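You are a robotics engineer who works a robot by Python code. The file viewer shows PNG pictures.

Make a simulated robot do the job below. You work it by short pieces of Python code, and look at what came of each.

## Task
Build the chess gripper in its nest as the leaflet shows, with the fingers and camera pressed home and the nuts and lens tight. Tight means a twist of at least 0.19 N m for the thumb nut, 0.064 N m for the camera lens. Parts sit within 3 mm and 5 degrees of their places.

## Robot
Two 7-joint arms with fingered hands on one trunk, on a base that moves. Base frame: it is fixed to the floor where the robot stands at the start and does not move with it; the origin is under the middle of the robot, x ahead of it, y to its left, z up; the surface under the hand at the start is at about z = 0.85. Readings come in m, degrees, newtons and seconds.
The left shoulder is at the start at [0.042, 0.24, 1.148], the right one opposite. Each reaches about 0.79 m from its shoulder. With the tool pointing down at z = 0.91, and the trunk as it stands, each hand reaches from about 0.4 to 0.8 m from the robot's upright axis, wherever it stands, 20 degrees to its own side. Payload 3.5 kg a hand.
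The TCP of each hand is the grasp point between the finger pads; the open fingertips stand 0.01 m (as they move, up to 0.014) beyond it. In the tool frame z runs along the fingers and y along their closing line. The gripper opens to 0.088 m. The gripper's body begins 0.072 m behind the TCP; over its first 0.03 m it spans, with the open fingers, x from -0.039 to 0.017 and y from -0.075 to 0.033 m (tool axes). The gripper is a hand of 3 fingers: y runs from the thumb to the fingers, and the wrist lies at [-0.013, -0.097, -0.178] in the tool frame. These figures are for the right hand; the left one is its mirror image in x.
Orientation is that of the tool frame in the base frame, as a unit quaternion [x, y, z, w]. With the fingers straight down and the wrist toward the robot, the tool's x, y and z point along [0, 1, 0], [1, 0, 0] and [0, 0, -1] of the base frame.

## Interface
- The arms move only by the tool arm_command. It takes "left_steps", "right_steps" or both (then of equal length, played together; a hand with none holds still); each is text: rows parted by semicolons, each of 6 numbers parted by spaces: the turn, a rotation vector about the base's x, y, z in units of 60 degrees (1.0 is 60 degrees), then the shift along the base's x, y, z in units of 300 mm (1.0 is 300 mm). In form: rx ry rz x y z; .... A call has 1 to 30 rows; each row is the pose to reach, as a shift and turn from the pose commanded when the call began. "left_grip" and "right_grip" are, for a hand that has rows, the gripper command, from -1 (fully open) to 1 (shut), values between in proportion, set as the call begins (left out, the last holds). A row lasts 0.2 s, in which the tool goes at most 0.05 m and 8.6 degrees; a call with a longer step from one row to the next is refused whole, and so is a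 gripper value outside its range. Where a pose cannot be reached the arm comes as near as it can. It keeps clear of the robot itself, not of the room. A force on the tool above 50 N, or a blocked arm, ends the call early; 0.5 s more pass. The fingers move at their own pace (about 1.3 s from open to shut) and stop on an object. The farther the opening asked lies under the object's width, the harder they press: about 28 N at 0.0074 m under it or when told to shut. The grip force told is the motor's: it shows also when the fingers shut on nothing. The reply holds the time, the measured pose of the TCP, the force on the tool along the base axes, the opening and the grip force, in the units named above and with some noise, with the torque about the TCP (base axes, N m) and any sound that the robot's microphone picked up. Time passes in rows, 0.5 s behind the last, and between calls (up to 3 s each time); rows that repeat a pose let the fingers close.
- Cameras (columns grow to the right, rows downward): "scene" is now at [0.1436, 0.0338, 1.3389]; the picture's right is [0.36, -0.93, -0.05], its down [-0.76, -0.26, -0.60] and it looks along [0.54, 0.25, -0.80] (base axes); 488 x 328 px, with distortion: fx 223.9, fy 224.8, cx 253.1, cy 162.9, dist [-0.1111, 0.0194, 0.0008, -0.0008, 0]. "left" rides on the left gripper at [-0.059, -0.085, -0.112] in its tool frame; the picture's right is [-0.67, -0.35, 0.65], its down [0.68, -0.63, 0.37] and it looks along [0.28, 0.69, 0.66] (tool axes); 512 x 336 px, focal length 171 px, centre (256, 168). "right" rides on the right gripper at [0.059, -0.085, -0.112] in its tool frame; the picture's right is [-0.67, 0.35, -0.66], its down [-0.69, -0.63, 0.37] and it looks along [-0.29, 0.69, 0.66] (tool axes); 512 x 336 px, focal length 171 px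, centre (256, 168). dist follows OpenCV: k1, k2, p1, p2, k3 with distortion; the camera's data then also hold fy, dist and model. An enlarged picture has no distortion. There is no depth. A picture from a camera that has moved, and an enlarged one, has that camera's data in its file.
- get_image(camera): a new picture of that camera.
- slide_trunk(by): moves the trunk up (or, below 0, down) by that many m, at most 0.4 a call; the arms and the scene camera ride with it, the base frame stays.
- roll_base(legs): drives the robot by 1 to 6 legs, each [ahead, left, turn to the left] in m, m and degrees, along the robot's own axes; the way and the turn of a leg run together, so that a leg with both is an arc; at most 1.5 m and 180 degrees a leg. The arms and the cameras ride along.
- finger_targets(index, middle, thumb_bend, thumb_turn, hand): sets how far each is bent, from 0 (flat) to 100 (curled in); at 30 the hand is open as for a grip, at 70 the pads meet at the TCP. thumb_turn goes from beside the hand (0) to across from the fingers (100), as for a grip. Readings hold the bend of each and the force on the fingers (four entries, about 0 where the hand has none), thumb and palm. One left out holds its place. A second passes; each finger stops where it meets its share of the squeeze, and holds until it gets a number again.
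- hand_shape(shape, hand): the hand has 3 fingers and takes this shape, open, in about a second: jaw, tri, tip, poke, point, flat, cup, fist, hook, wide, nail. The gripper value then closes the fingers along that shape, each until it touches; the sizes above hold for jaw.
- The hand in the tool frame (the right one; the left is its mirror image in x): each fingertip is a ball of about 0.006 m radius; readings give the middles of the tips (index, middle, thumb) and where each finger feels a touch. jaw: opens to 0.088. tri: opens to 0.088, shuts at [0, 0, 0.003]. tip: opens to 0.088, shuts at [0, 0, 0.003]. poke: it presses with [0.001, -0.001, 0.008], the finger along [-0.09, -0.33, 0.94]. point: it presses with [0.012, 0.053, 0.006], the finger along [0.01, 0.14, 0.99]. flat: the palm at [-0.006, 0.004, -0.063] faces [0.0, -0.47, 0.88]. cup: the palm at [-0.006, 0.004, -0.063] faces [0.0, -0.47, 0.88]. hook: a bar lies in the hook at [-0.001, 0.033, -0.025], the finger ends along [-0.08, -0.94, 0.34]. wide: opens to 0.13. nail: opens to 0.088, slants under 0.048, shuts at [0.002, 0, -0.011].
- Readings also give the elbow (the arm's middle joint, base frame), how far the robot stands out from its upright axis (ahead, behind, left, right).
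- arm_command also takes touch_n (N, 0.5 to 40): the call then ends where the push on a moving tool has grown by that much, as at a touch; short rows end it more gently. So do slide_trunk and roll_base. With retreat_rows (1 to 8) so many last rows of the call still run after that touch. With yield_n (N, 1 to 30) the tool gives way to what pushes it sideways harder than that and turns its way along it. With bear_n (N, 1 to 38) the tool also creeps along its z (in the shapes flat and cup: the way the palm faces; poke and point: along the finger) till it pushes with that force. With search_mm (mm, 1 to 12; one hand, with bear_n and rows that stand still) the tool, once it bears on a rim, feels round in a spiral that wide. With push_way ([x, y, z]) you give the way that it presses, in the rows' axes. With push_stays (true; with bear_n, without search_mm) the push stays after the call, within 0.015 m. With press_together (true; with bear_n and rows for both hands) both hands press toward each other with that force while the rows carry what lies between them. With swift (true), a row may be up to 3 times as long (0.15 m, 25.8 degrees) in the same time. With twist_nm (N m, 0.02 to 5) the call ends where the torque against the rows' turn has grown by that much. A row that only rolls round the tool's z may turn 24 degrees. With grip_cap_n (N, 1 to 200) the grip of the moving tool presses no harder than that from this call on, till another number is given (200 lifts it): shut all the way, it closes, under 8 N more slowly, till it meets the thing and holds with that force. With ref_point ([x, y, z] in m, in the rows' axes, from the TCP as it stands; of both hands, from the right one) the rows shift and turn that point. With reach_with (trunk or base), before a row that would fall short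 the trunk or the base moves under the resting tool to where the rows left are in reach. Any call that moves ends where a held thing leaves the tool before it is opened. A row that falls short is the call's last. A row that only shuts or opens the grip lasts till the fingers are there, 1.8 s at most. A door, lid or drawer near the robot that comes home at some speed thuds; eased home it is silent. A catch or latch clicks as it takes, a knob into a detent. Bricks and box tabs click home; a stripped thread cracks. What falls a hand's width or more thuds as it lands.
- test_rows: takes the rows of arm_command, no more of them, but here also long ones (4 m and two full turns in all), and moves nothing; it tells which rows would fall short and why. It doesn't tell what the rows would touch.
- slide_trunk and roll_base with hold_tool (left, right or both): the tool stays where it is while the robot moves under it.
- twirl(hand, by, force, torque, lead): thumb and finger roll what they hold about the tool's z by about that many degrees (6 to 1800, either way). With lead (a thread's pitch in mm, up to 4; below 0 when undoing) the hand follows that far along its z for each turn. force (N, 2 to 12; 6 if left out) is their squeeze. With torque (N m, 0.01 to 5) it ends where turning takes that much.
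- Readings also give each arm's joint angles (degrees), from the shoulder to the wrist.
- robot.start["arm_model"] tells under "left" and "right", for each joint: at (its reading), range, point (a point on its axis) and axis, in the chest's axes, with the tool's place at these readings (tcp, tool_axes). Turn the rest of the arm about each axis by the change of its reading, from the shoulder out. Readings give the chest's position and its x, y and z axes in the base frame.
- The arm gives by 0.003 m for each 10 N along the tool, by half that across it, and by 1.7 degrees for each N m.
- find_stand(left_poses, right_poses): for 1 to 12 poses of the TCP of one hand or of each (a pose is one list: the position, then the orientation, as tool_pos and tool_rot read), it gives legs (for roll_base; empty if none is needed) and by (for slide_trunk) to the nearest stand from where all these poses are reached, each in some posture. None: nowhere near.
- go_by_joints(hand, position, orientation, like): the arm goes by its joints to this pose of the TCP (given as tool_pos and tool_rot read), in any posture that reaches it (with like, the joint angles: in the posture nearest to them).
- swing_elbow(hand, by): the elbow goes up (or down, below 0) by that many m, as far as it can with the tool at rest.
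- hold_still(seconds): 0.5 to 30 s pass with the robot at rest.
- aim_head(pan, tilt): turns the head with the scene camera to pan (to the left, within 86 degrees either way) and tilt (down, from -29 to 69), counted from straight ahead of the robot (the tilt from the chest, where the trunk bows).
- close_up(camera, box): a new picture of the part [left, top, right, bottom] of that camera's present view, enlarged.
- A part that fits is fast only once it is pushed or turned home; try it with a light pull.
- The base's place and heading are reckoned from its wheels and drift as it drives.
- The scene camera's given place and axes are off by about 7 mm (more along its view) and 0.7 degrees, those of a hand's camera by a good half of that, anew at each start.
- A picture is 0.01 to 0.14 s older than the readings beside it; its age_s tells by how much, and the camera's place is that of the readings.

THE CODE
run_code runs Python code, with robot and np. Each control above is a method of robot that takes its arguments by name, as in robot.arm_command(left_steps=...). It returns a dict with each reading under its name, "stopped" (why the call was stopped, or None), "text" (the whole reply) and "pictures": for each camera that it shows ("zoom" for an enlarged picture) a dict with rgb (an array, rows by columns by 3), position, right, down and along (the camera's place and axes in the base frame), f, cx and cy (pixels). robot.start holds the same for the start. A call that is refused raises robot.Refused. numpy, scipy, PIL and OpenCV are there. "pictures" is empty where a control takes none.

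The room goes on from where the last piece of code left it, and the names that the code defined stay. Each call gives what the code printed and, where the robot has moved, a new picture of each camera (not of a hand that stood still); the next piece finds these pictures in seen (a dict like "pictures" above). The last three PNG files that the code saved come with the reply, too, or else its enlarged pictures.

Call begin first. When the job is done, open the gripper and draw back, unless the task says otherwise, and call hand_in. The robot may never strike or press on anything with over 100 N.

Request:
begin()

```text
The code runs in /workdir/runs/start0.
time_s: 0.0
left_tool_pos: [0.325, 0.4041, 1.0979]
left_tool_rot: [0.707, 0.707, -0.001, 0.0]
left_contact_force: [0.1, -0.6, -0.3]
left_moment: [0.01, 0.03, -0.02]
left_gripper_width: 0.0875
left_finger_force: 0.1
left_shape: jaw
left_bend: [30.0, 30.0, 30.0, 97.0]
left_finger forces: [0.0, 0.0, 0.0, 0.0, 0.0, 0.0]
left_fingertips: [[-0.005, 0.0491, 0.0026], [0.0092, 0.0498, 0.0027], [0.0002, -0.05, 0.0005]]
left_joint angles: [-30.3, 82.6, 69.0, 133.5, 122.2, -100.3, 62.4]
left_elbow: [-0.0034, 0.5393, 1.1505]
right_tool_pos: [0.4695, 0.0679, 1.083]
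right_tool_rot: [0.707, 0.707, -0.001, 0.0]
right_contact_force: [0.9, -0.1, -0.1]
right_moment: [0.04, 0.04, 0.0]
right_gripper_width: 0.0871
right_finger_force: 0.1
right_shape: jaw
right_bend: [30.0, 30.0, 30.0, 97.0]
right_finger forces: [0.0, 0.2, 0.0, 0.0, 0.1, 0.1]
right_fingertips: [[0.0047, 0.0493, 0.0018], [-0.009, 0.0496, 0.0031], [-0.0003, -0.0499, 0.0009]]
right_joint angles: [126.0, 32.2, -89.1, 99.7, -126.9, 93.1, -111.0]
right_elbow: [0.3357, -0.2267, 1.3195]
trunk travel left (down, up): [-0.225, 0.23]
robot x, y, heading: [-0.0002, 0.0018, -0.3]
stands out: [0.534, 0.23, 0.608, 0.303]
chest position: [0.0142, 0.0033, 1.1475]
chest axes: [[0.9899, -0.0003, -0.1419], [0.0, 1.0, -0.0018], [0.1419, 0.0018, 0.9899]]
head pan, tilt: [21.3, 45.7]
at 0 s; pictures: scene, right, left
```

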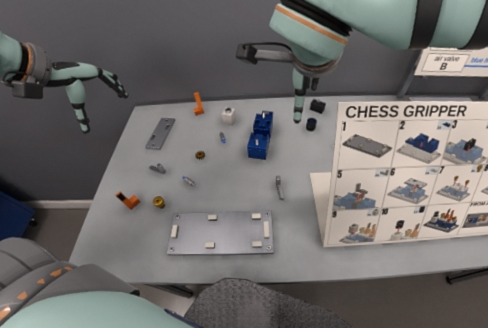

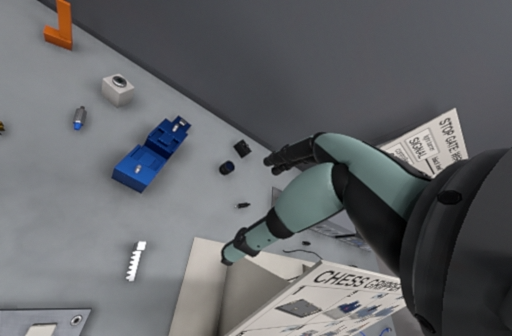

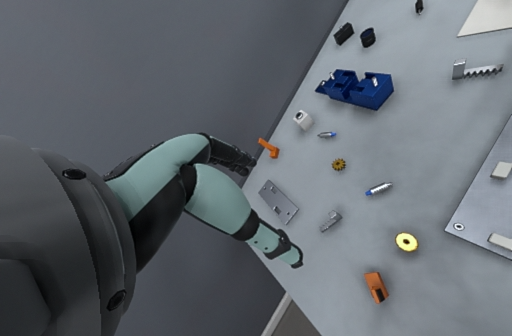

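```python
from PIL import Image
import time
def save(p,name,scale=1):
    im=Image.fromarray(np.asarray(p['rgb']).astype(np.uint8))
    if scale!=1: im=im.resize((int(im.width*scale),int(im.height*scale)),Image.LANCZOS)
    im.save(name)
r=robot.close_up(camera='scene',box=[320,90,488,250])
p=r['pictures']['zoom']; print({k:v for k,v in p.items() if k!='rgb'}, p['rgb'].shape)
print(r['text'])
print(robot.start.keys())
print(robot.start['arm_model'])
```

```text
{'position': array([0.1436, 0.0338, 1.3389]), 'right': array([ 0.3594, -0.9319, -0.0499]), 'down': array([-0.7596, -0.2611, -0.5957]), 'along': array([ 0.5421,  0.2519, -0.8017]), 'f': 399.7, 'cx': -49.6, 'cy': 149.5, 'age_s': 0.037} (327, 488, 3)
1.79 times; it has an f, cx and cy of its own
dict_keys(['stopped', 'text', 'time_s', 'left_tool_pos', 'left_tool_rot', 'left_contact_force', 'left_moment', 'left_gripper_width', 'left_finger_force', 'left_shape', 'left_bend', 'left_finger forces', 'left_fingertips', 'left_joint angles', 'left_elbow', 'right_tool_pos', 'right_tool_rot', 'right_contact_force', 'right_moment', 'right_gripper_width', 'right_finger_force', 'right_shape', 'right_bend', 'right_finger forces', 'right_fingertips', 'right_joint angles', 'right_elbow', 'trunk travel left (down, up)', 'robot x, y, heading', 'stands out', 'chest position', 'chest axes', 'head pan, tilt', 'pictures', 'arm_model'])
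{'left': {'at': [-30.31, 82.59, 69.02, 133.51, 122.19, -100.26, 62.4], 'range': [[-66.0, 170.0], [-23.0, 147.0], [-147.0, 147.0], [2.0, 144.0], [-164.0, 164.0], [-164.0, 164.0], [-172.0, 172.0]], 'point': [[0.0373, 0.171, 0.0012], [0.0272, 0.2375, 0.0039], [0.0082, 0.3256, -0.0027], [-0.0148, 0.5371, 0.0004], [0.0575, 0.514, 0.0591], [0.1894, 0.4127, 0.1597], [0.2285, 0.4128, 0.121]], 'axis': [[0.0009, -0.9548, -0.2972], [0.8643, 0.1502, -0.48], [0.2102, -0.9749, 0.0734], [0.6434, 0.0814, -0.7612], [-0.6786, 0.5209, -0.5179], [-0.8959, -0.3998, -0.194], [-0.7102, -0.0014, 0.704]], 'slides': [False, False, False, False, False, False, False], 'tcp': [0.3108, 0.4004, -0.0024], 'tool_axes': [[0.0009, 1.0, 0.0029], [0.9897, -0.0013, 0.1435], [0.1435, 0.0027, -0.9897]]}, 'right': {'at': [125.97, 32.21, -89.05, 99.71, -126.89, 93.11, -110.97], 'range': [[-66.0, 170.0], [-23.0, 147.0], [-147.0, 147.0], [2.0, 144.0], [-164.0, 164.0], [-164.0, 164.0], [-172.0, 172.0]], 'point': [[0.0374, -0.175, 0.0006], [0.0534, -0.2331, 0.0308], [0.1239, -0.2404, 0.0868], [0.2942, -0.2294, 0.2139], [0.3234, -0.1381, 0.2101], [0.3361, 0.0507, 0.1658], [0.3751, 0.0509, 0.127]], 'axis': [[-0.0004, -0.9559, 0.2938], [0.5892, -0.2376, -0.7723], [0.7803, -0.0808, 0.6202], [-0.5926, 0.2216, 0.7744], [0.0656, 0.9715, -0.2279], [-0.2152, 0.3123, -0.9253], [0.7095, 0.0024, -0.7047]], 'slides': [False, False, False, False, False, False, False], 'tcp': [0.4573, 0.064, 0.0036], 'tool_axes': [[-0.0006, 1.0, 0.0028], [0.9898, 0.0002, 0.1425], [0.1425, 0.0029, -0.9898]]}}
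at 0 s; pictures: 002_zoom.png
```

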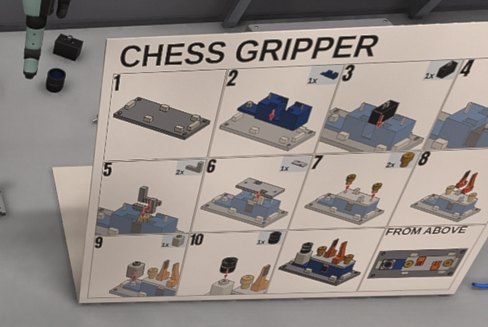

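```python
r=robot.aim_head(pan=-20,tilt=42)
print(r['text'])
p=robot.get_image(camera='scene')['pictures']['scene']
save(p,'a.png',2)
```

```text
time_s: 1.5
left_tool_pos: [0.325, 0.404, 1.0983]
left_tool_rot: [0.707, 0.707, -0.002, 0.0]
left_contact_force: [0.2, 0.0, -0.5]
left_moment: [-0.02, 0.0, -0.06]
left_gripper_width: 0.0875
left_finger_force: 0.0
left_shape: jaw
left_bend: [30.0, 30.0, 30.0, 97.0]
left_finger forces: [0.0, 0.1, 0.0, 0.0, 0.0, 0.1]
left_fingertips: [[-0.005, 0.0491, 0.0026], [0.0092, 0.0498, 0.0027], [0.0002, -0.05, 0.0005]]
left_joint angles: [-30.3, 82.7, 69.1, 133.4, 122.3, -100.3, 62.4]
left_elbow: [-0.0034, 0.5393, 1.1505]
right_tool_pos: [0.4695, 0.0683, 1.083]
right_tool_rot: [0.707, 0.707, -0.002, 0.0]
right_contact_force: [0.2, 0.0, -1.2]
right_moment: [-0.01, 0.01, -0.01]
right_gripper_width: 0.0871
right_finger_force: 0.0
right_shape: jaw
right_bend: [30.0, 30.0, 30.0, 97.0]
right_finger forces: [0.0, 0.0, 0.1, 0.0, 0.0, 0.1]
right_fingertips: [[0.0047, 0.0493, 0.0018], [-0.009, 0.0496, 0.0031], [-0.0003, -0.0499, 0.0009]]
right_joint angles: [126.0, 32.1, -89.1, 99.6, -126.8, 93.1, -111.1]
right_elbow: [0.3357, -0.2267, 1.3195]
trunk travel left (down, up): [-0.225, 0.23]
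robot x, y, heading: [-0.0002, 0.0018, -0.3]
stands out: [0.534, 0.23, 0.608, 0.302]
chest position: [0.0143, 0.0033, 1.1475]
chest axes: [[0.9899, -0.0003, -0.1419], [0.0, 1.0, -0.0018], [0.1419, 0.0018, 0.9899]]
head pan, tilt: [-19.9, 42.1]
at 1 s; pictures: scene, a.png
```

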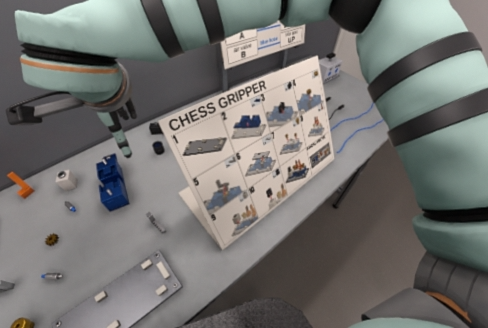

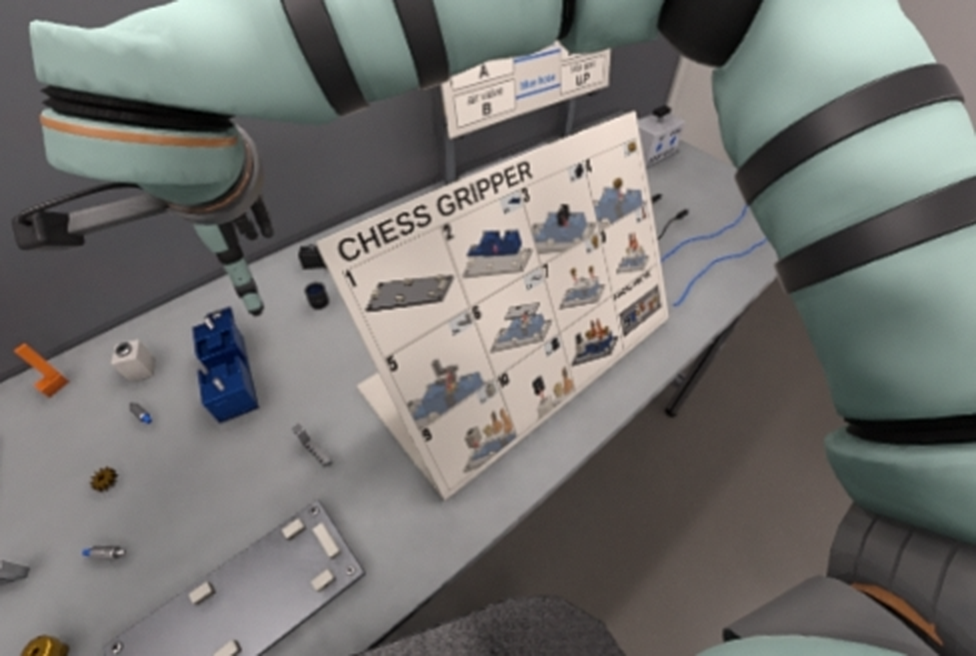

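```python
def zoom(cam,box):
    return robot.close_up(camera=cam,box=[float(b) for b in box])['pictures']['zoom']
def tile(ps,name,cols=2,scale=1):
    ims=[np.asarray(p['rgb'] if isinstance(p,dict) else p) for p in ps]
    h=max(i.shape[0] for i in ims); w=max(i.shape[1] for i in ims)
    rows=(len(ims)+cols-1)//cols
    out=np.zeros((h*rows,w*cols,3),np.uint8)
    for k,i in enumerate(ims):
        out[(k//cols)*h:(k//cols)*h+i.shape[0],(k%cols)*w:(k%cols)*w+i.shape[1]]=i
    im=Image.fromarray(out)
    if scale!=1: im=im.resize((int(im.width*scale),int(im.height*scale)),Image.LANCZOS)
    im.save(name)
ps=[zoom('scene',[x,y,x+81,y+55]) for x,y in [(170,115),(215,90),(255,70),(185,160),(230,130),(265,110),(200,195),(240,165),(270,135)]]
tile(ps,'a.png',3)
```

```text
at 1 s; pictures: a.png
```

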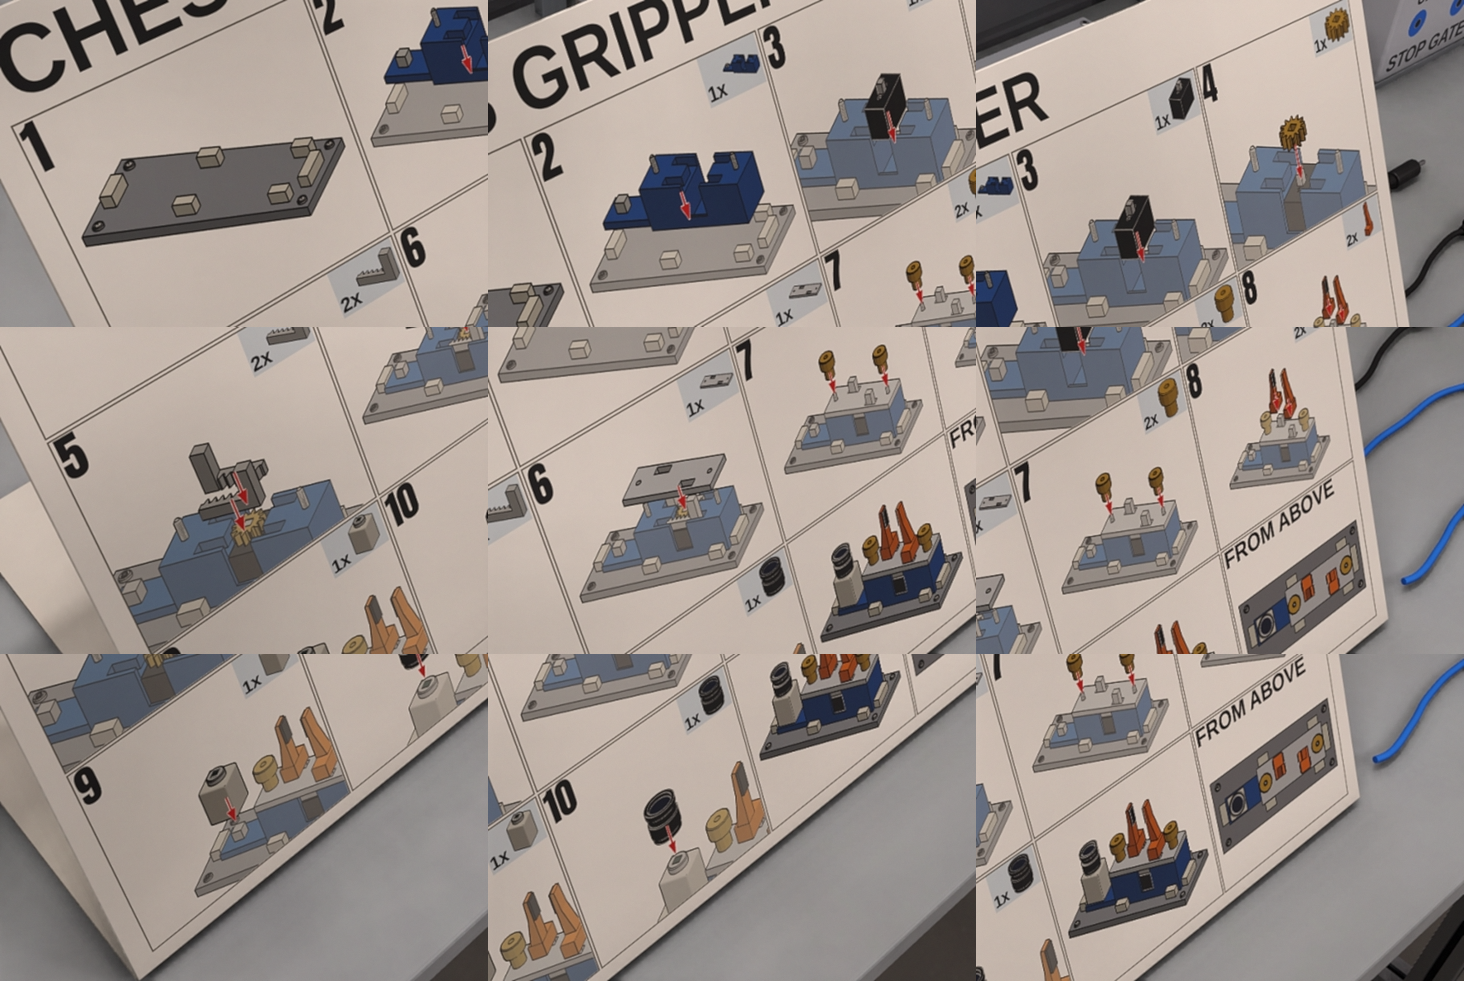

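```python
import cv2
from scipy.spatial.transform import Rotation as Rot
def camR(p): return np.stack([p['right'],p['down'],p['along']],1)
def ray(p,u,v):
    fy=p.get('fy',p['f'])
    if p.get('dist') is not None:
        K=np.array([[p['f'],0,p['cx']],[0,fy,p['cy']],[0,0,1.]])
        xy=cv2.undistortPoints(np.array([[[u,v]]],float),K,np.array(p['dist'],float))[0,0]
    else: xy=[(u-p['cx'])/p['f'],(v-p['cy'])/fy]
    d=camR(p)@np.array([xy[0],xy[1],1.]); return d/np.linalg.norm(d)
def onz(p,u,v,z):
    d=ray(p,u,v); o=np.array(p['position']); return o+d*(z-o[2])/d[2]
def proj(p,P):
    P=np.asarray(P,float); q=(P-p['position'])@camR(p)
    x=q[...,0]/q[...,2]; y=q[...,1]/q[...,2]
    if p.get('dist') is not None:
        k1,k2,p1,p2,k3=p['dist']; r2=x*x+y*y; s=1+k1*r2+k2*r2**2+k3*r2**3
        x,y=x*s+2*p1*x*y+p2*(r2+2*x*x), y*s+p1*(r2+2*y*y)+2*p2*x*y
    return np.stack([x*p['f']+p['cx'],y*p.get('fy',p['f'])+p['cy']],-1)
def render(ps,O,U,V,w,h):
    # plane mosaic: pixel (i,j) -> O+U*i+V*j
    jj,ii=np.mgrid[0:h,0:w]
    P=np.asarray(O)+ii[...,None]*np.asarray(U)+jj[...,None]*np.asarray(V)
    out=np.zeros((h,w,3),np.uint8); best=np.full((h,w),-1.)
    for p in ps:
        uv=proj(p,P).astype(np.float32); H,W=p['rgb'].shape[:2]
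        sc=np.minimum(np.minimum(uv[...,0],W-1-uv[...,0]),np.minimum(uv[...,1],H-1-uv[...,1]))
        sc[((P-p['position'])@p['along'])<=0]=-1
        im=cv2.remap(np.ascontiguousarray(p['rgb']).astype(np.uint8),uv[...,0],uv[...,1],cv2.INTER_CUBIC)
        m=(sc>best)&(sc>=0); out[m]=im[m]; best[m]=sc[m]
    return out
def mosaic(cam,x0,y0,x1,y1,bw=81,bh=54,ov=0.85):
    ps=[]
    nx=max(1,int(np.ceil((x1-x0-bw)/(bw*ov)))+1); ny=max(1,int(np.ceil((y1-y0-bh)/(bh*ov)))+1)
    for y in np.linspace(y0,y1-bh,ny):
        for x in np.linspace(x0,x1-bw,nx):
            ps.append(zoom(cam,[x,y,x+bw,y+bh]))
    return ps
p=robot.get_image(camera='scene')['pictures']['scene']
print({k:v for k,v in p.items() if k!='rgb'})
t=time.time()
LP=mosaic('scene',150,50,340,255); print(len(LP),time.time()-t)
A=onz(p,223,249,0.85); B=onz(p,334,161,0.85); print(A,B)
d1=ray(p,158,118); d2=ray(p,318,56)
# find top height with same width
for z in np.arange(1.0,1.2,0.02):
    C=onz(p,158,118,z); D=onz(p,318,56,z); print(round(z,2),C.round(3),D.round(3),np.linalg.norm(C-D).round(3),np.linalg.norm(A-B).round(3), ((C-A)@(B-A)).round(4))
```

```text
{'position': array([ 0.1482, -0.0281,  1.3441]), 'right': array([-0.3372, -0.9401,  0.05  ]), 'down': array([-0.7291,  0.2272, -0.6456]), 'along': array([ 0.5955, -0.2542, -0.7621]), 'f': 223.9, 'cx': 253.1, 'cy': 162.9, 'fy': 224.8, 'dist': array([-0.1111,  0.0194,  0.0008, -0.0008,  0.    ]), 'model': 'radial', 'age_s': 0.046}
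15 9.014901399612427
[ 0.32126731 -0.04608662  0.85      ] [ 0.46822032 -0.43054059  0.85      ]
1.0 [0.619 0.029 1.   ] [ 0.834 -0.55   1.   ] 0.618 0.412 0.0149
1.02 [0.592 0.026 1.02 ] [ 0.794 -0.519  1.02 ] 0.582 0.412 0.0121
1.04 [0.564 0.022 1.04 ] [ 0.754 -0.489  1.04 ] 0.546 0.412 0.0094
1.06 [0.537 0.019 1.06 ] [ 0.715 -0.459  1.06 ] 0.51 0.412 0.0066
1.08 [0.51  0.016 1.08 ] [ 0.675 -0.429  1.08 ] 0.474 0.412 0.0039
1.1 [0.482 0.012 1.1  ] [ 0.635 -0.398  1.1  ] 0.438 0.412 0.0011
1.12 [0.455 0.009 1.12 ] [ 0.595 -0.368  1.12 ] 0.402 0.412 -0.0016
1.14 [0.427 0.006 1.14 ] [ 0.555 -0.338  1.14 ] 0.366 0.412 -0.0043
1.16 [0.4   0.003 1.16 ] [ 0.515 -0.307  1.16 ] 0.33 0.412 -0.0071
1.18 [ 3.73e-01 -1.00e-03  1.18e+00] [ 0.475 -0.277  1.18 ] 0.295 0.412 -0.0098
at 1 s; pictures: 028_zoom.png, 029_zoom.png, 030_zoom.png
```

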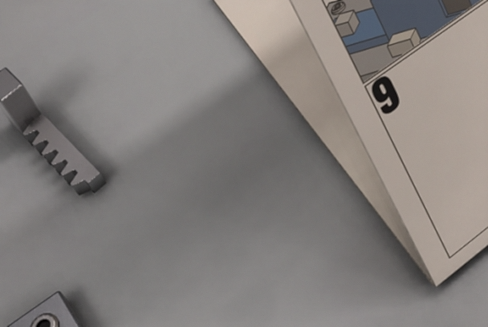

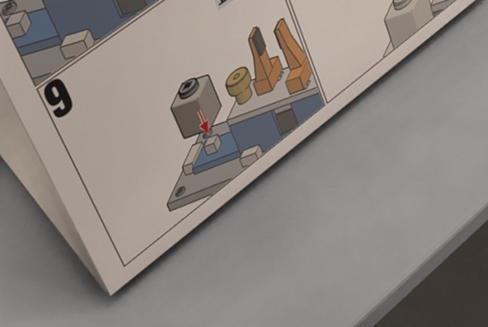

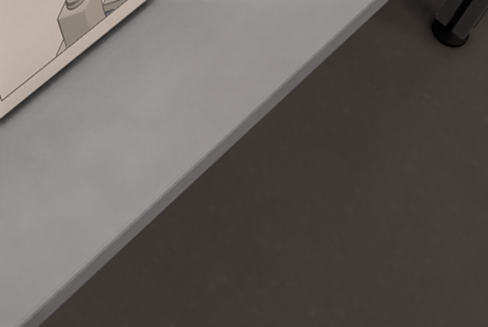

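```python
C=onz(p,158,118,1.113); D=onz(p,318,56,1.113)
U=(B-A); L=np.linalg.norm(U); U/=L; V=A-C; V-=U*(V@U); Hh=np.linalg.norm(V); V/=Hh
print(L,Hh,C,D)
s=0.00022
im=render(LP,C,U*s,V*s,int(L/s),int(Hh/s)); print(im.shape)
Image.fromarray(im).save('leaf.png')
```

```text
0.41158236785360824 0.30470525388551617 [0.46443674 0.01031604 1.113     ] [ 0.60894918 -0.3784746   1.113     ]
(1385, 1870, 3)
at 1 s; pictures: leaf.png
```

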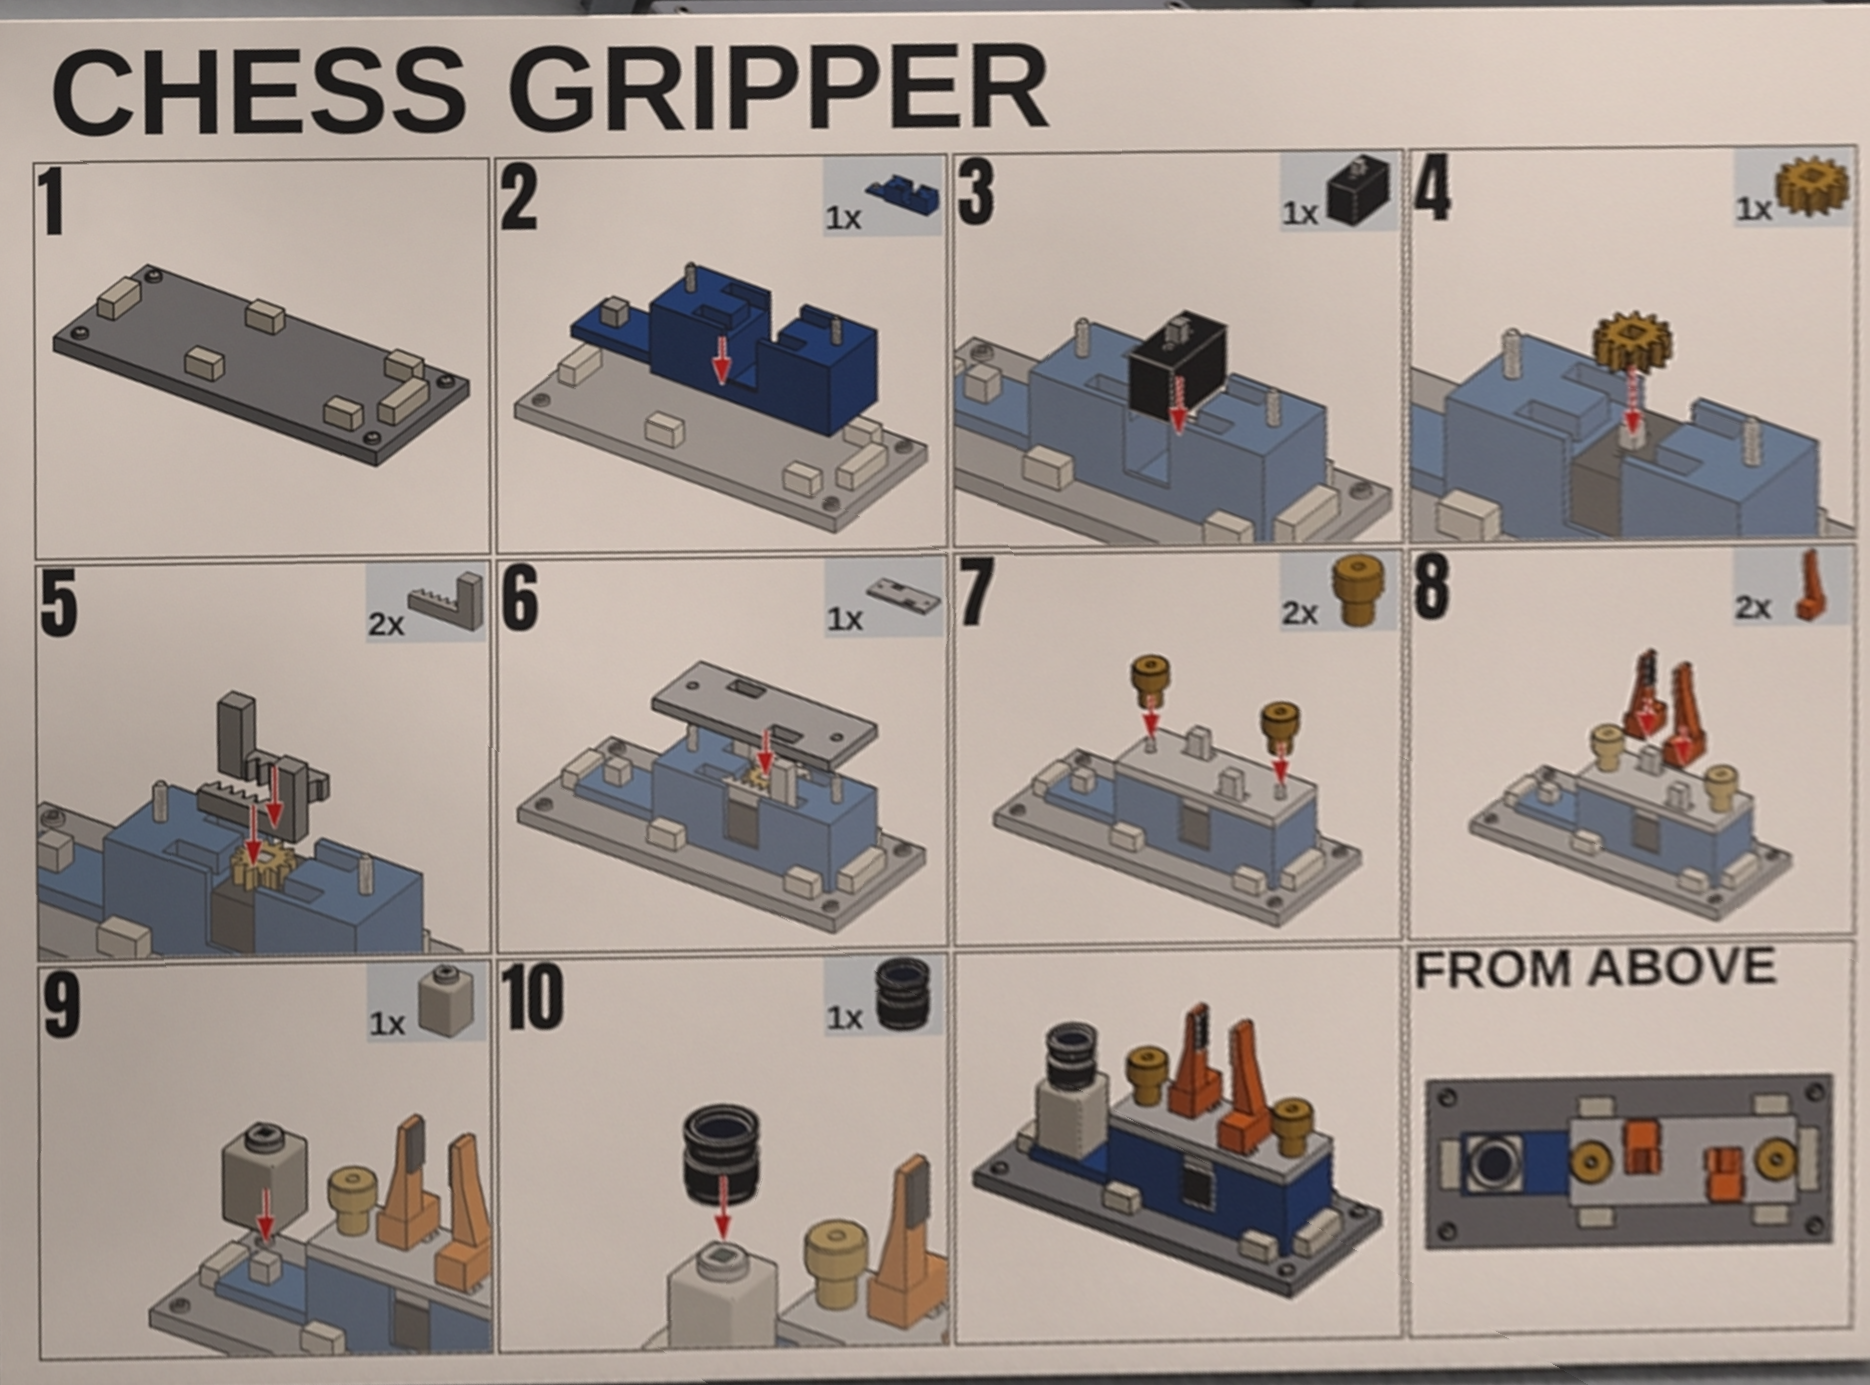

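```python
r=robot.aim_head(pan=22,tilt=48)
p=robot.get_image(camera='scene')['pictures']['scene']
TP=mosaic('scene',90,70,350,270)
s=0.0004
im=render(TP,[0.75,0.5,0.85],[0,-s,0],[-s,0,0],int(0.6/s),int(0.55/s))
Image.fromarray(im).save('top.png')
def virt(p,f,x0,y0,x1,y1,ps):
    # undistorted virtual big picture
    R=camR(p); O=p['position']+R@np.array([(x0-p['cx'])/p['f'],(y0-p['cy'])/p['f'],1]); 
    k=f
    return render(ps,O,R[:,0]/p['f']/k,R[:,1]/p['f']/k,int((x1-x0)*k),int((y1-y0)*k))
Image.fromarray(virt(p,6,85,65,355,275,TP)).save('a.png')
```

```text
at 3 s; pictures: scene, top.png, a.png
```

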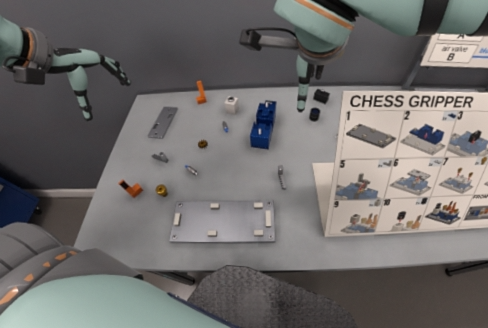

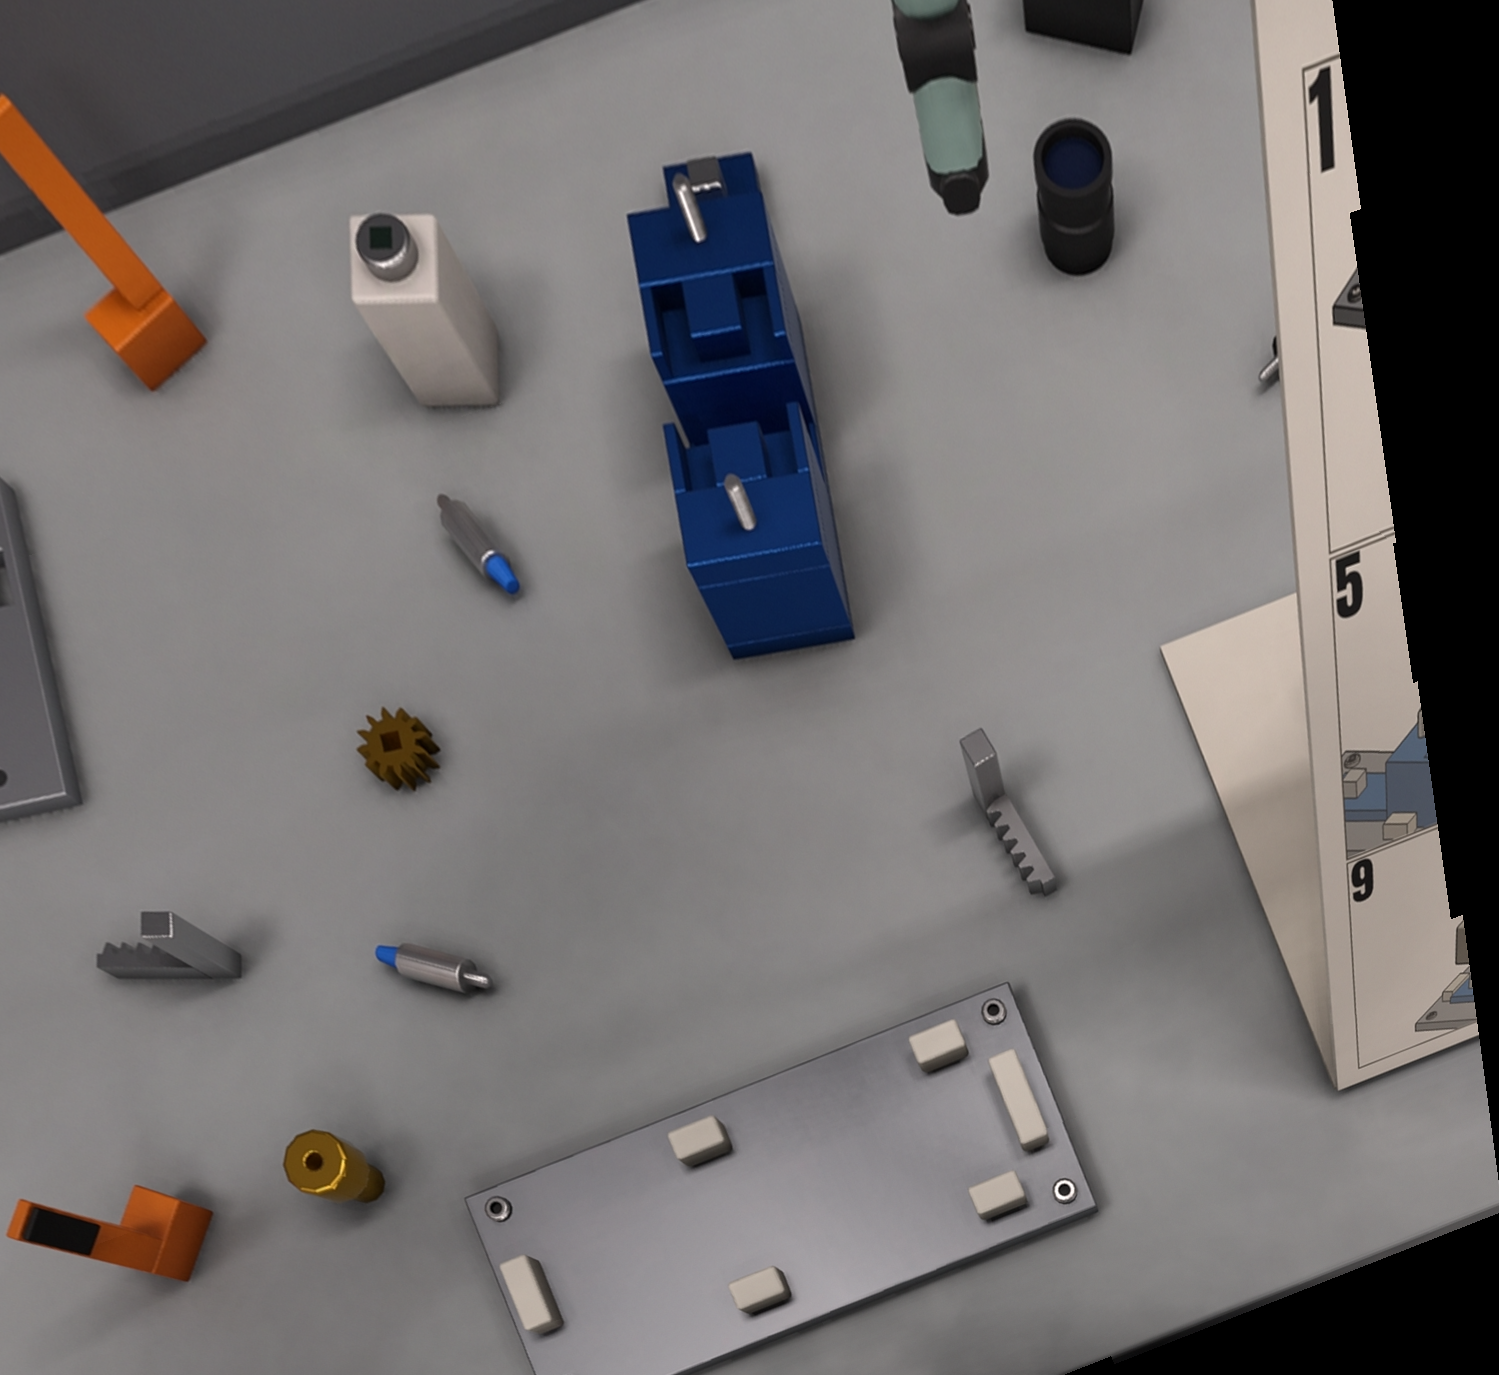

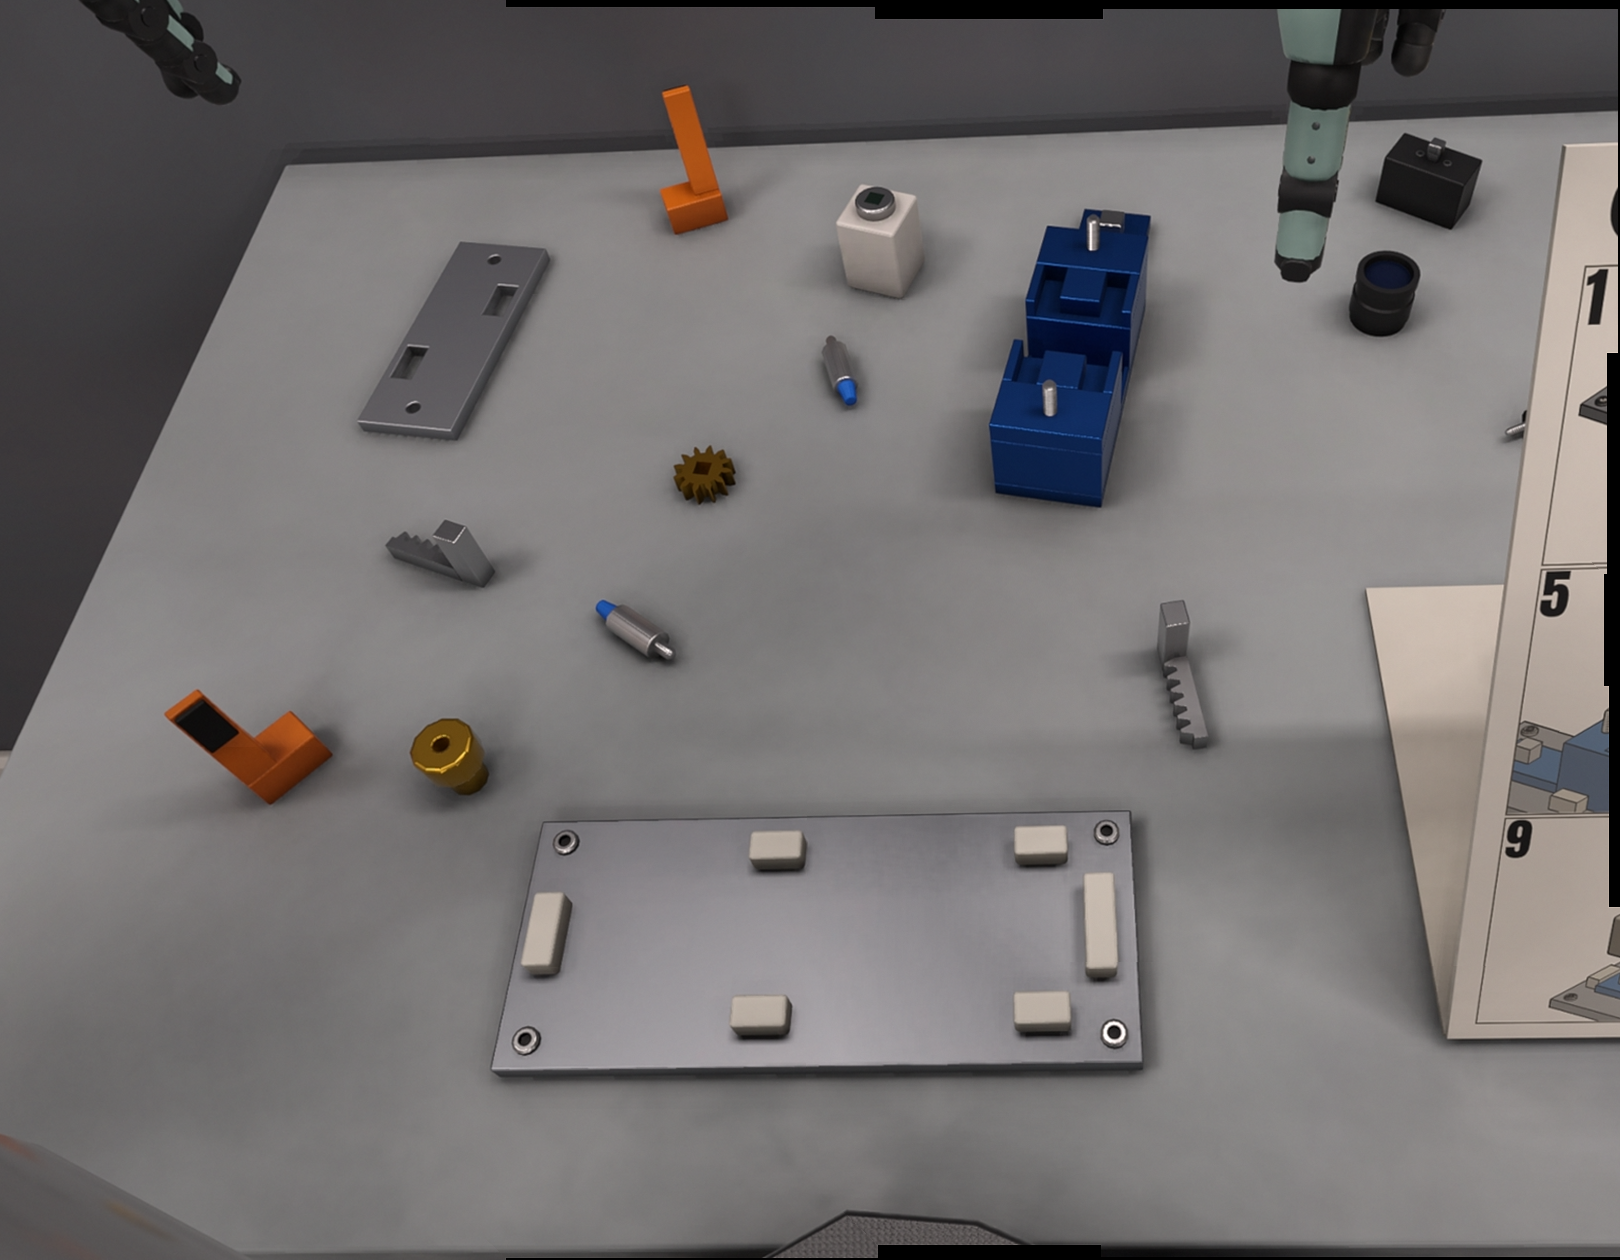

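```python
pr=robot.get_image(camera='right')['pictures']['right']
pl=robot.get_image(camera='left')['pictures']['left']
RP=mosaic('right',90,90,400,300,bw=128,bh=84)
Image.fromarray(virt(pr,4,90,90,400,300,RP)).save('a.png')
LPp=mosaic('left',240,0,512,336,bw=128,bh=84)
Image.fromarray(virt(pl,4,240,0,512,336,LPp)).save('b.png')
```

```text
at 3 s; pictures: a.png, b.png
```

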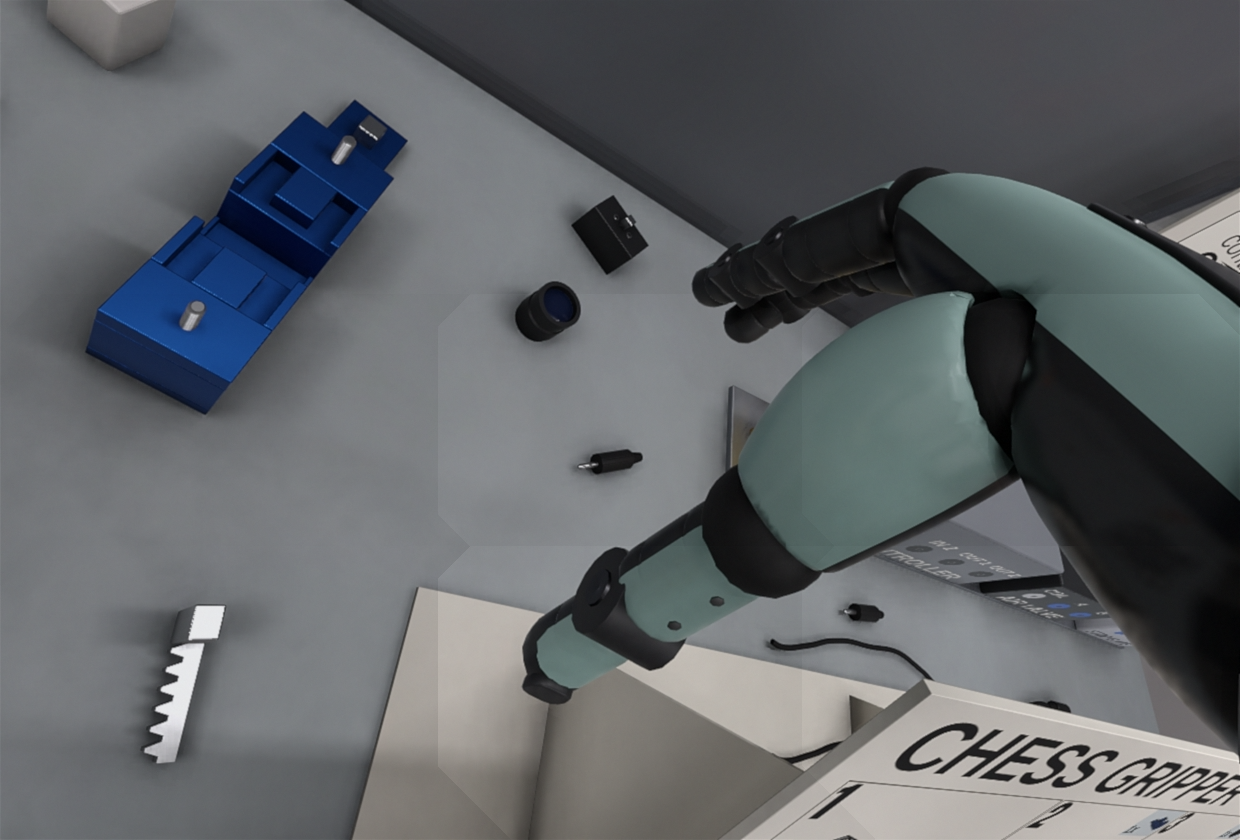

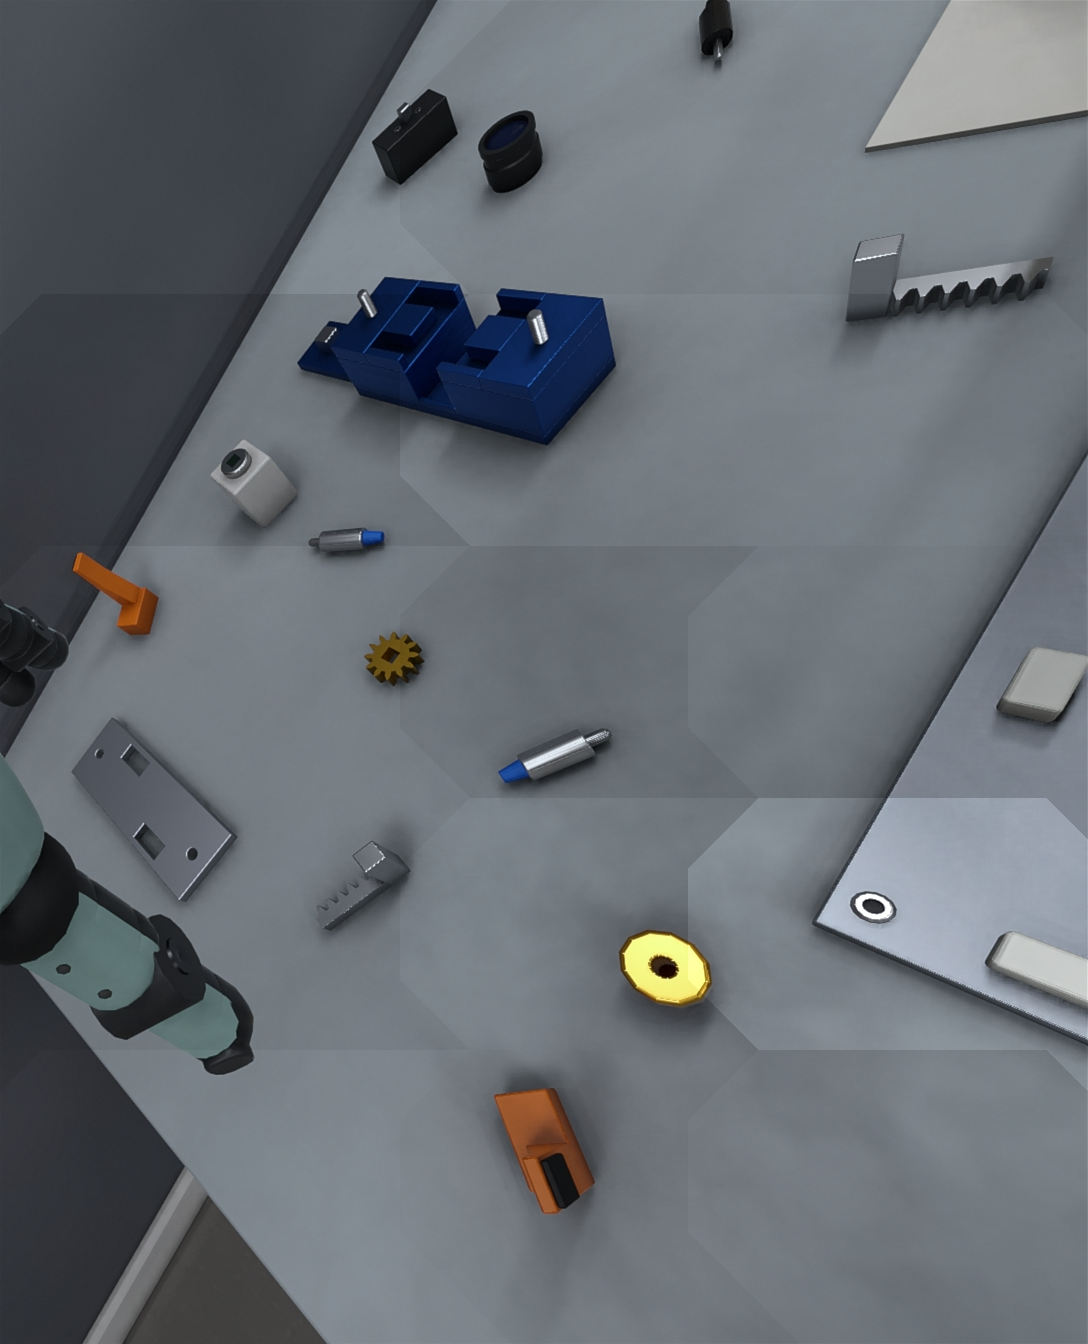

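```python
S={}
LOG=[]
def upd(r):
    for k,v in r.items():
        if k not in('pictures',): S[k]=v
    return r
def pose(h): return np.array(S[h+'_tool_pos'],float), Rot.from_quat(S[h+'_tool_rot'])
R0=Rot.from_matrix(np.array([[0,1,0],[1,0,0],[0,0,-1.]]).T)
def Ry(yaw,pitch=0,roll=0):
    # yaw about base z; pitch>0: fingers point ahead (about tool x); 
    return Rot.from_euler('z',yaw,degrees=True)*Rot.from_euler('y',-pitch,degrees=True)*Rot.from_euler('x',roll,degrees=True)*R0
def ypr(R):
    e=(R*R0.inv()).as_euler('ZYX',degrees=True); return np.array([e[0],-e[1],e[2]])
def fmt(rows): return '; '.join(' '.join('%.6f'%x for x in r) for r in rows)
def row(dp,rv=(0,0,0)): return list(np.degrees(rv)/60)+list(np.asarray(dp)/0.3)
def mkrows(h,P,R=None,step=0.03,ast=6,hold=0):
    p0,r0=pose(h)
    dp=np.asarray(P)-p0; rv=np.zeros(3) if R is None else (R*r0.inv()).as_rotvec()
    n=max(1,int(np.ceil(np.linalg.norm(dp)/step)),int(np.ceil(np.degrees(np.linalg.norm(rv))/ast)))
    return [row(dp*(i+1)/n,rv*(i+1)/n) for i in range(n)]+[row(dp,rv)]*hold
def brief(h,r=None):
    p,R=pose(h)
    print(h,'p',p.round(4),'ypr',ypr(R).round(1),'F',S[h+'_contact_force'],'M',S[h+'_moment'],'w',S[h+'_gripper_width'],'gf',S[h+'_finger_force'],'| stop:',S.get('stopped'))
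    if r is not None:
        ex=[l for l in r['text'].split('\n') if not any(l.startswith(s) for s in('time_s','left_','right_','trunk travel','robot x','stands out','chest','head pan'))]
        if ex: print('   ',ex)
def cmd(h,rows,grip=None,quiet=False,**kw):
    a={h+'_steps':fmt(rows)}
    if grip is not None: a[h+'_grip']=grip
    r=upd(robot.arm_command(**a,**kw))
    if not quiet: brief(h,r)
    return r
def move(h,P,R=None,step=0.03,ast=6,hold=0,grip=None,quiet=False,**kw):
    rows=mkrows(h,P,R,step,ast,hold)
    while len(rows)>30:
        r=cmd(h,rows[:25],grip,quiet=True,**kw)
        if r['stopped']: brief(h,r); return r
        rows=mkrows(h,P,R,step,ast,hold)
    return cmd(h,rows,grip,quiet,**kw)
def rel(h,dp,rv=(0,0,0),step=0.03,ast=6,hold=0,**kw):
    dp=np.asarray(dp,float); rv=np.radians(rv)
    n=max(1,int(np.ceil(np.linalg.norm(dp)/step-1e-6)),int(np.ceil(np.degrees(np.linalg.norm(rv))/ast-1e-6)))
    return cmd(h,[row(dp*(i+1)/n,rv*(i+1)/n) for i in range(n)]+[row(dp,rv)]*hold,**kw)
def test(h,P,R):
    r=robot.test_rows(**{h+'_steps':fmt(mkrows(h,P,R,0.05,10)[-30:])}); return r['text']
r=robot.get_image(camera='right'); print(r.keys(), r['text'])
upd(robot.hold_still(seconds=0.5))
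r=rel('right',[0,0.02,0.12])
print(r['pictures'].keys())
pr=robot.get_image(camera='right')['pictures']['right']
RP=mosaic('right',150,60,406,260,bw=128,bh=84)
Image.fromarray(virt(pr,4,150,60,406,260,RP)).save('a.png')
```

```text
dict_keys(['stopped', 'text', 'taken', 'pictures']) taken
right p [0.4677 0.0875 1.2053] ypr [-0.  -0.2 -0.2] F [-0.1, 0.4, 0.1] M [0.02, 0.05, -0.01] w 0.0872 gf 0.1 | stop: None
    ["right joints allow a turn about the tool's z of: [50.0, -50.0]"]
dict_keys([])
at 5 s; pictures: scene, right, a.png
```

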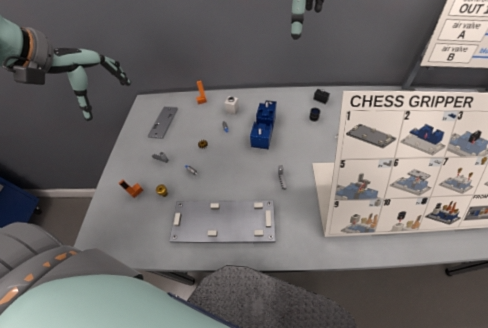

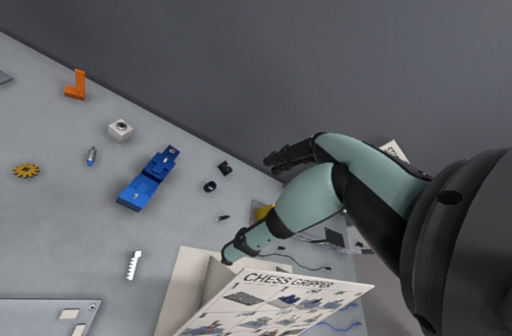

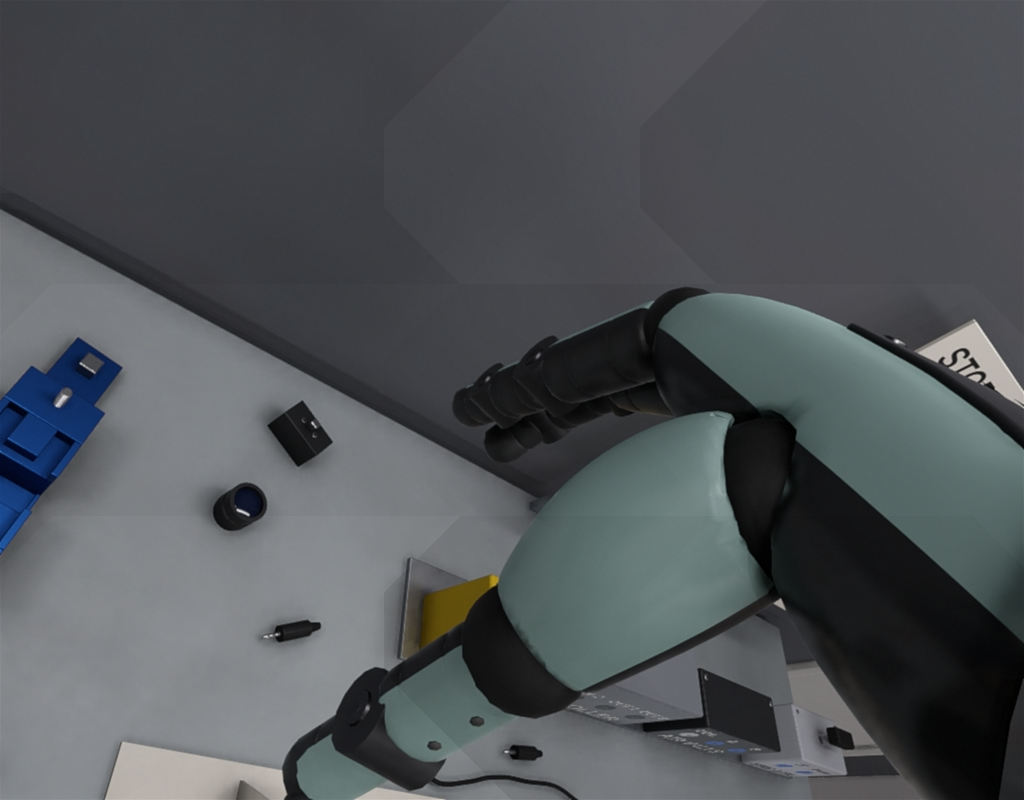

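```python
def snap(c): return robot.get_image(camera=c)['pictures'][c]
ps=[]
for pan,tilt in [(60,55),(22,69),(-50,40),(-20,30)]:
    upd(robot.aim_head(pan=pan,tilt=tilt)); ps.append(snap('scene'))
tile(ps,'a.png',2,1.6)
print(test('right',[0.52,-0.12,1.25],Ry(-30)))
```

```text
every row is in reach
right fingertips at the last pose, as now bent (base frame): [[0.566, -0.141, 1.249], [0.56, -0.153, 1.248], [0.478, -0.096, 1.249]]
at 11 s; pictures: scene, a.png
```

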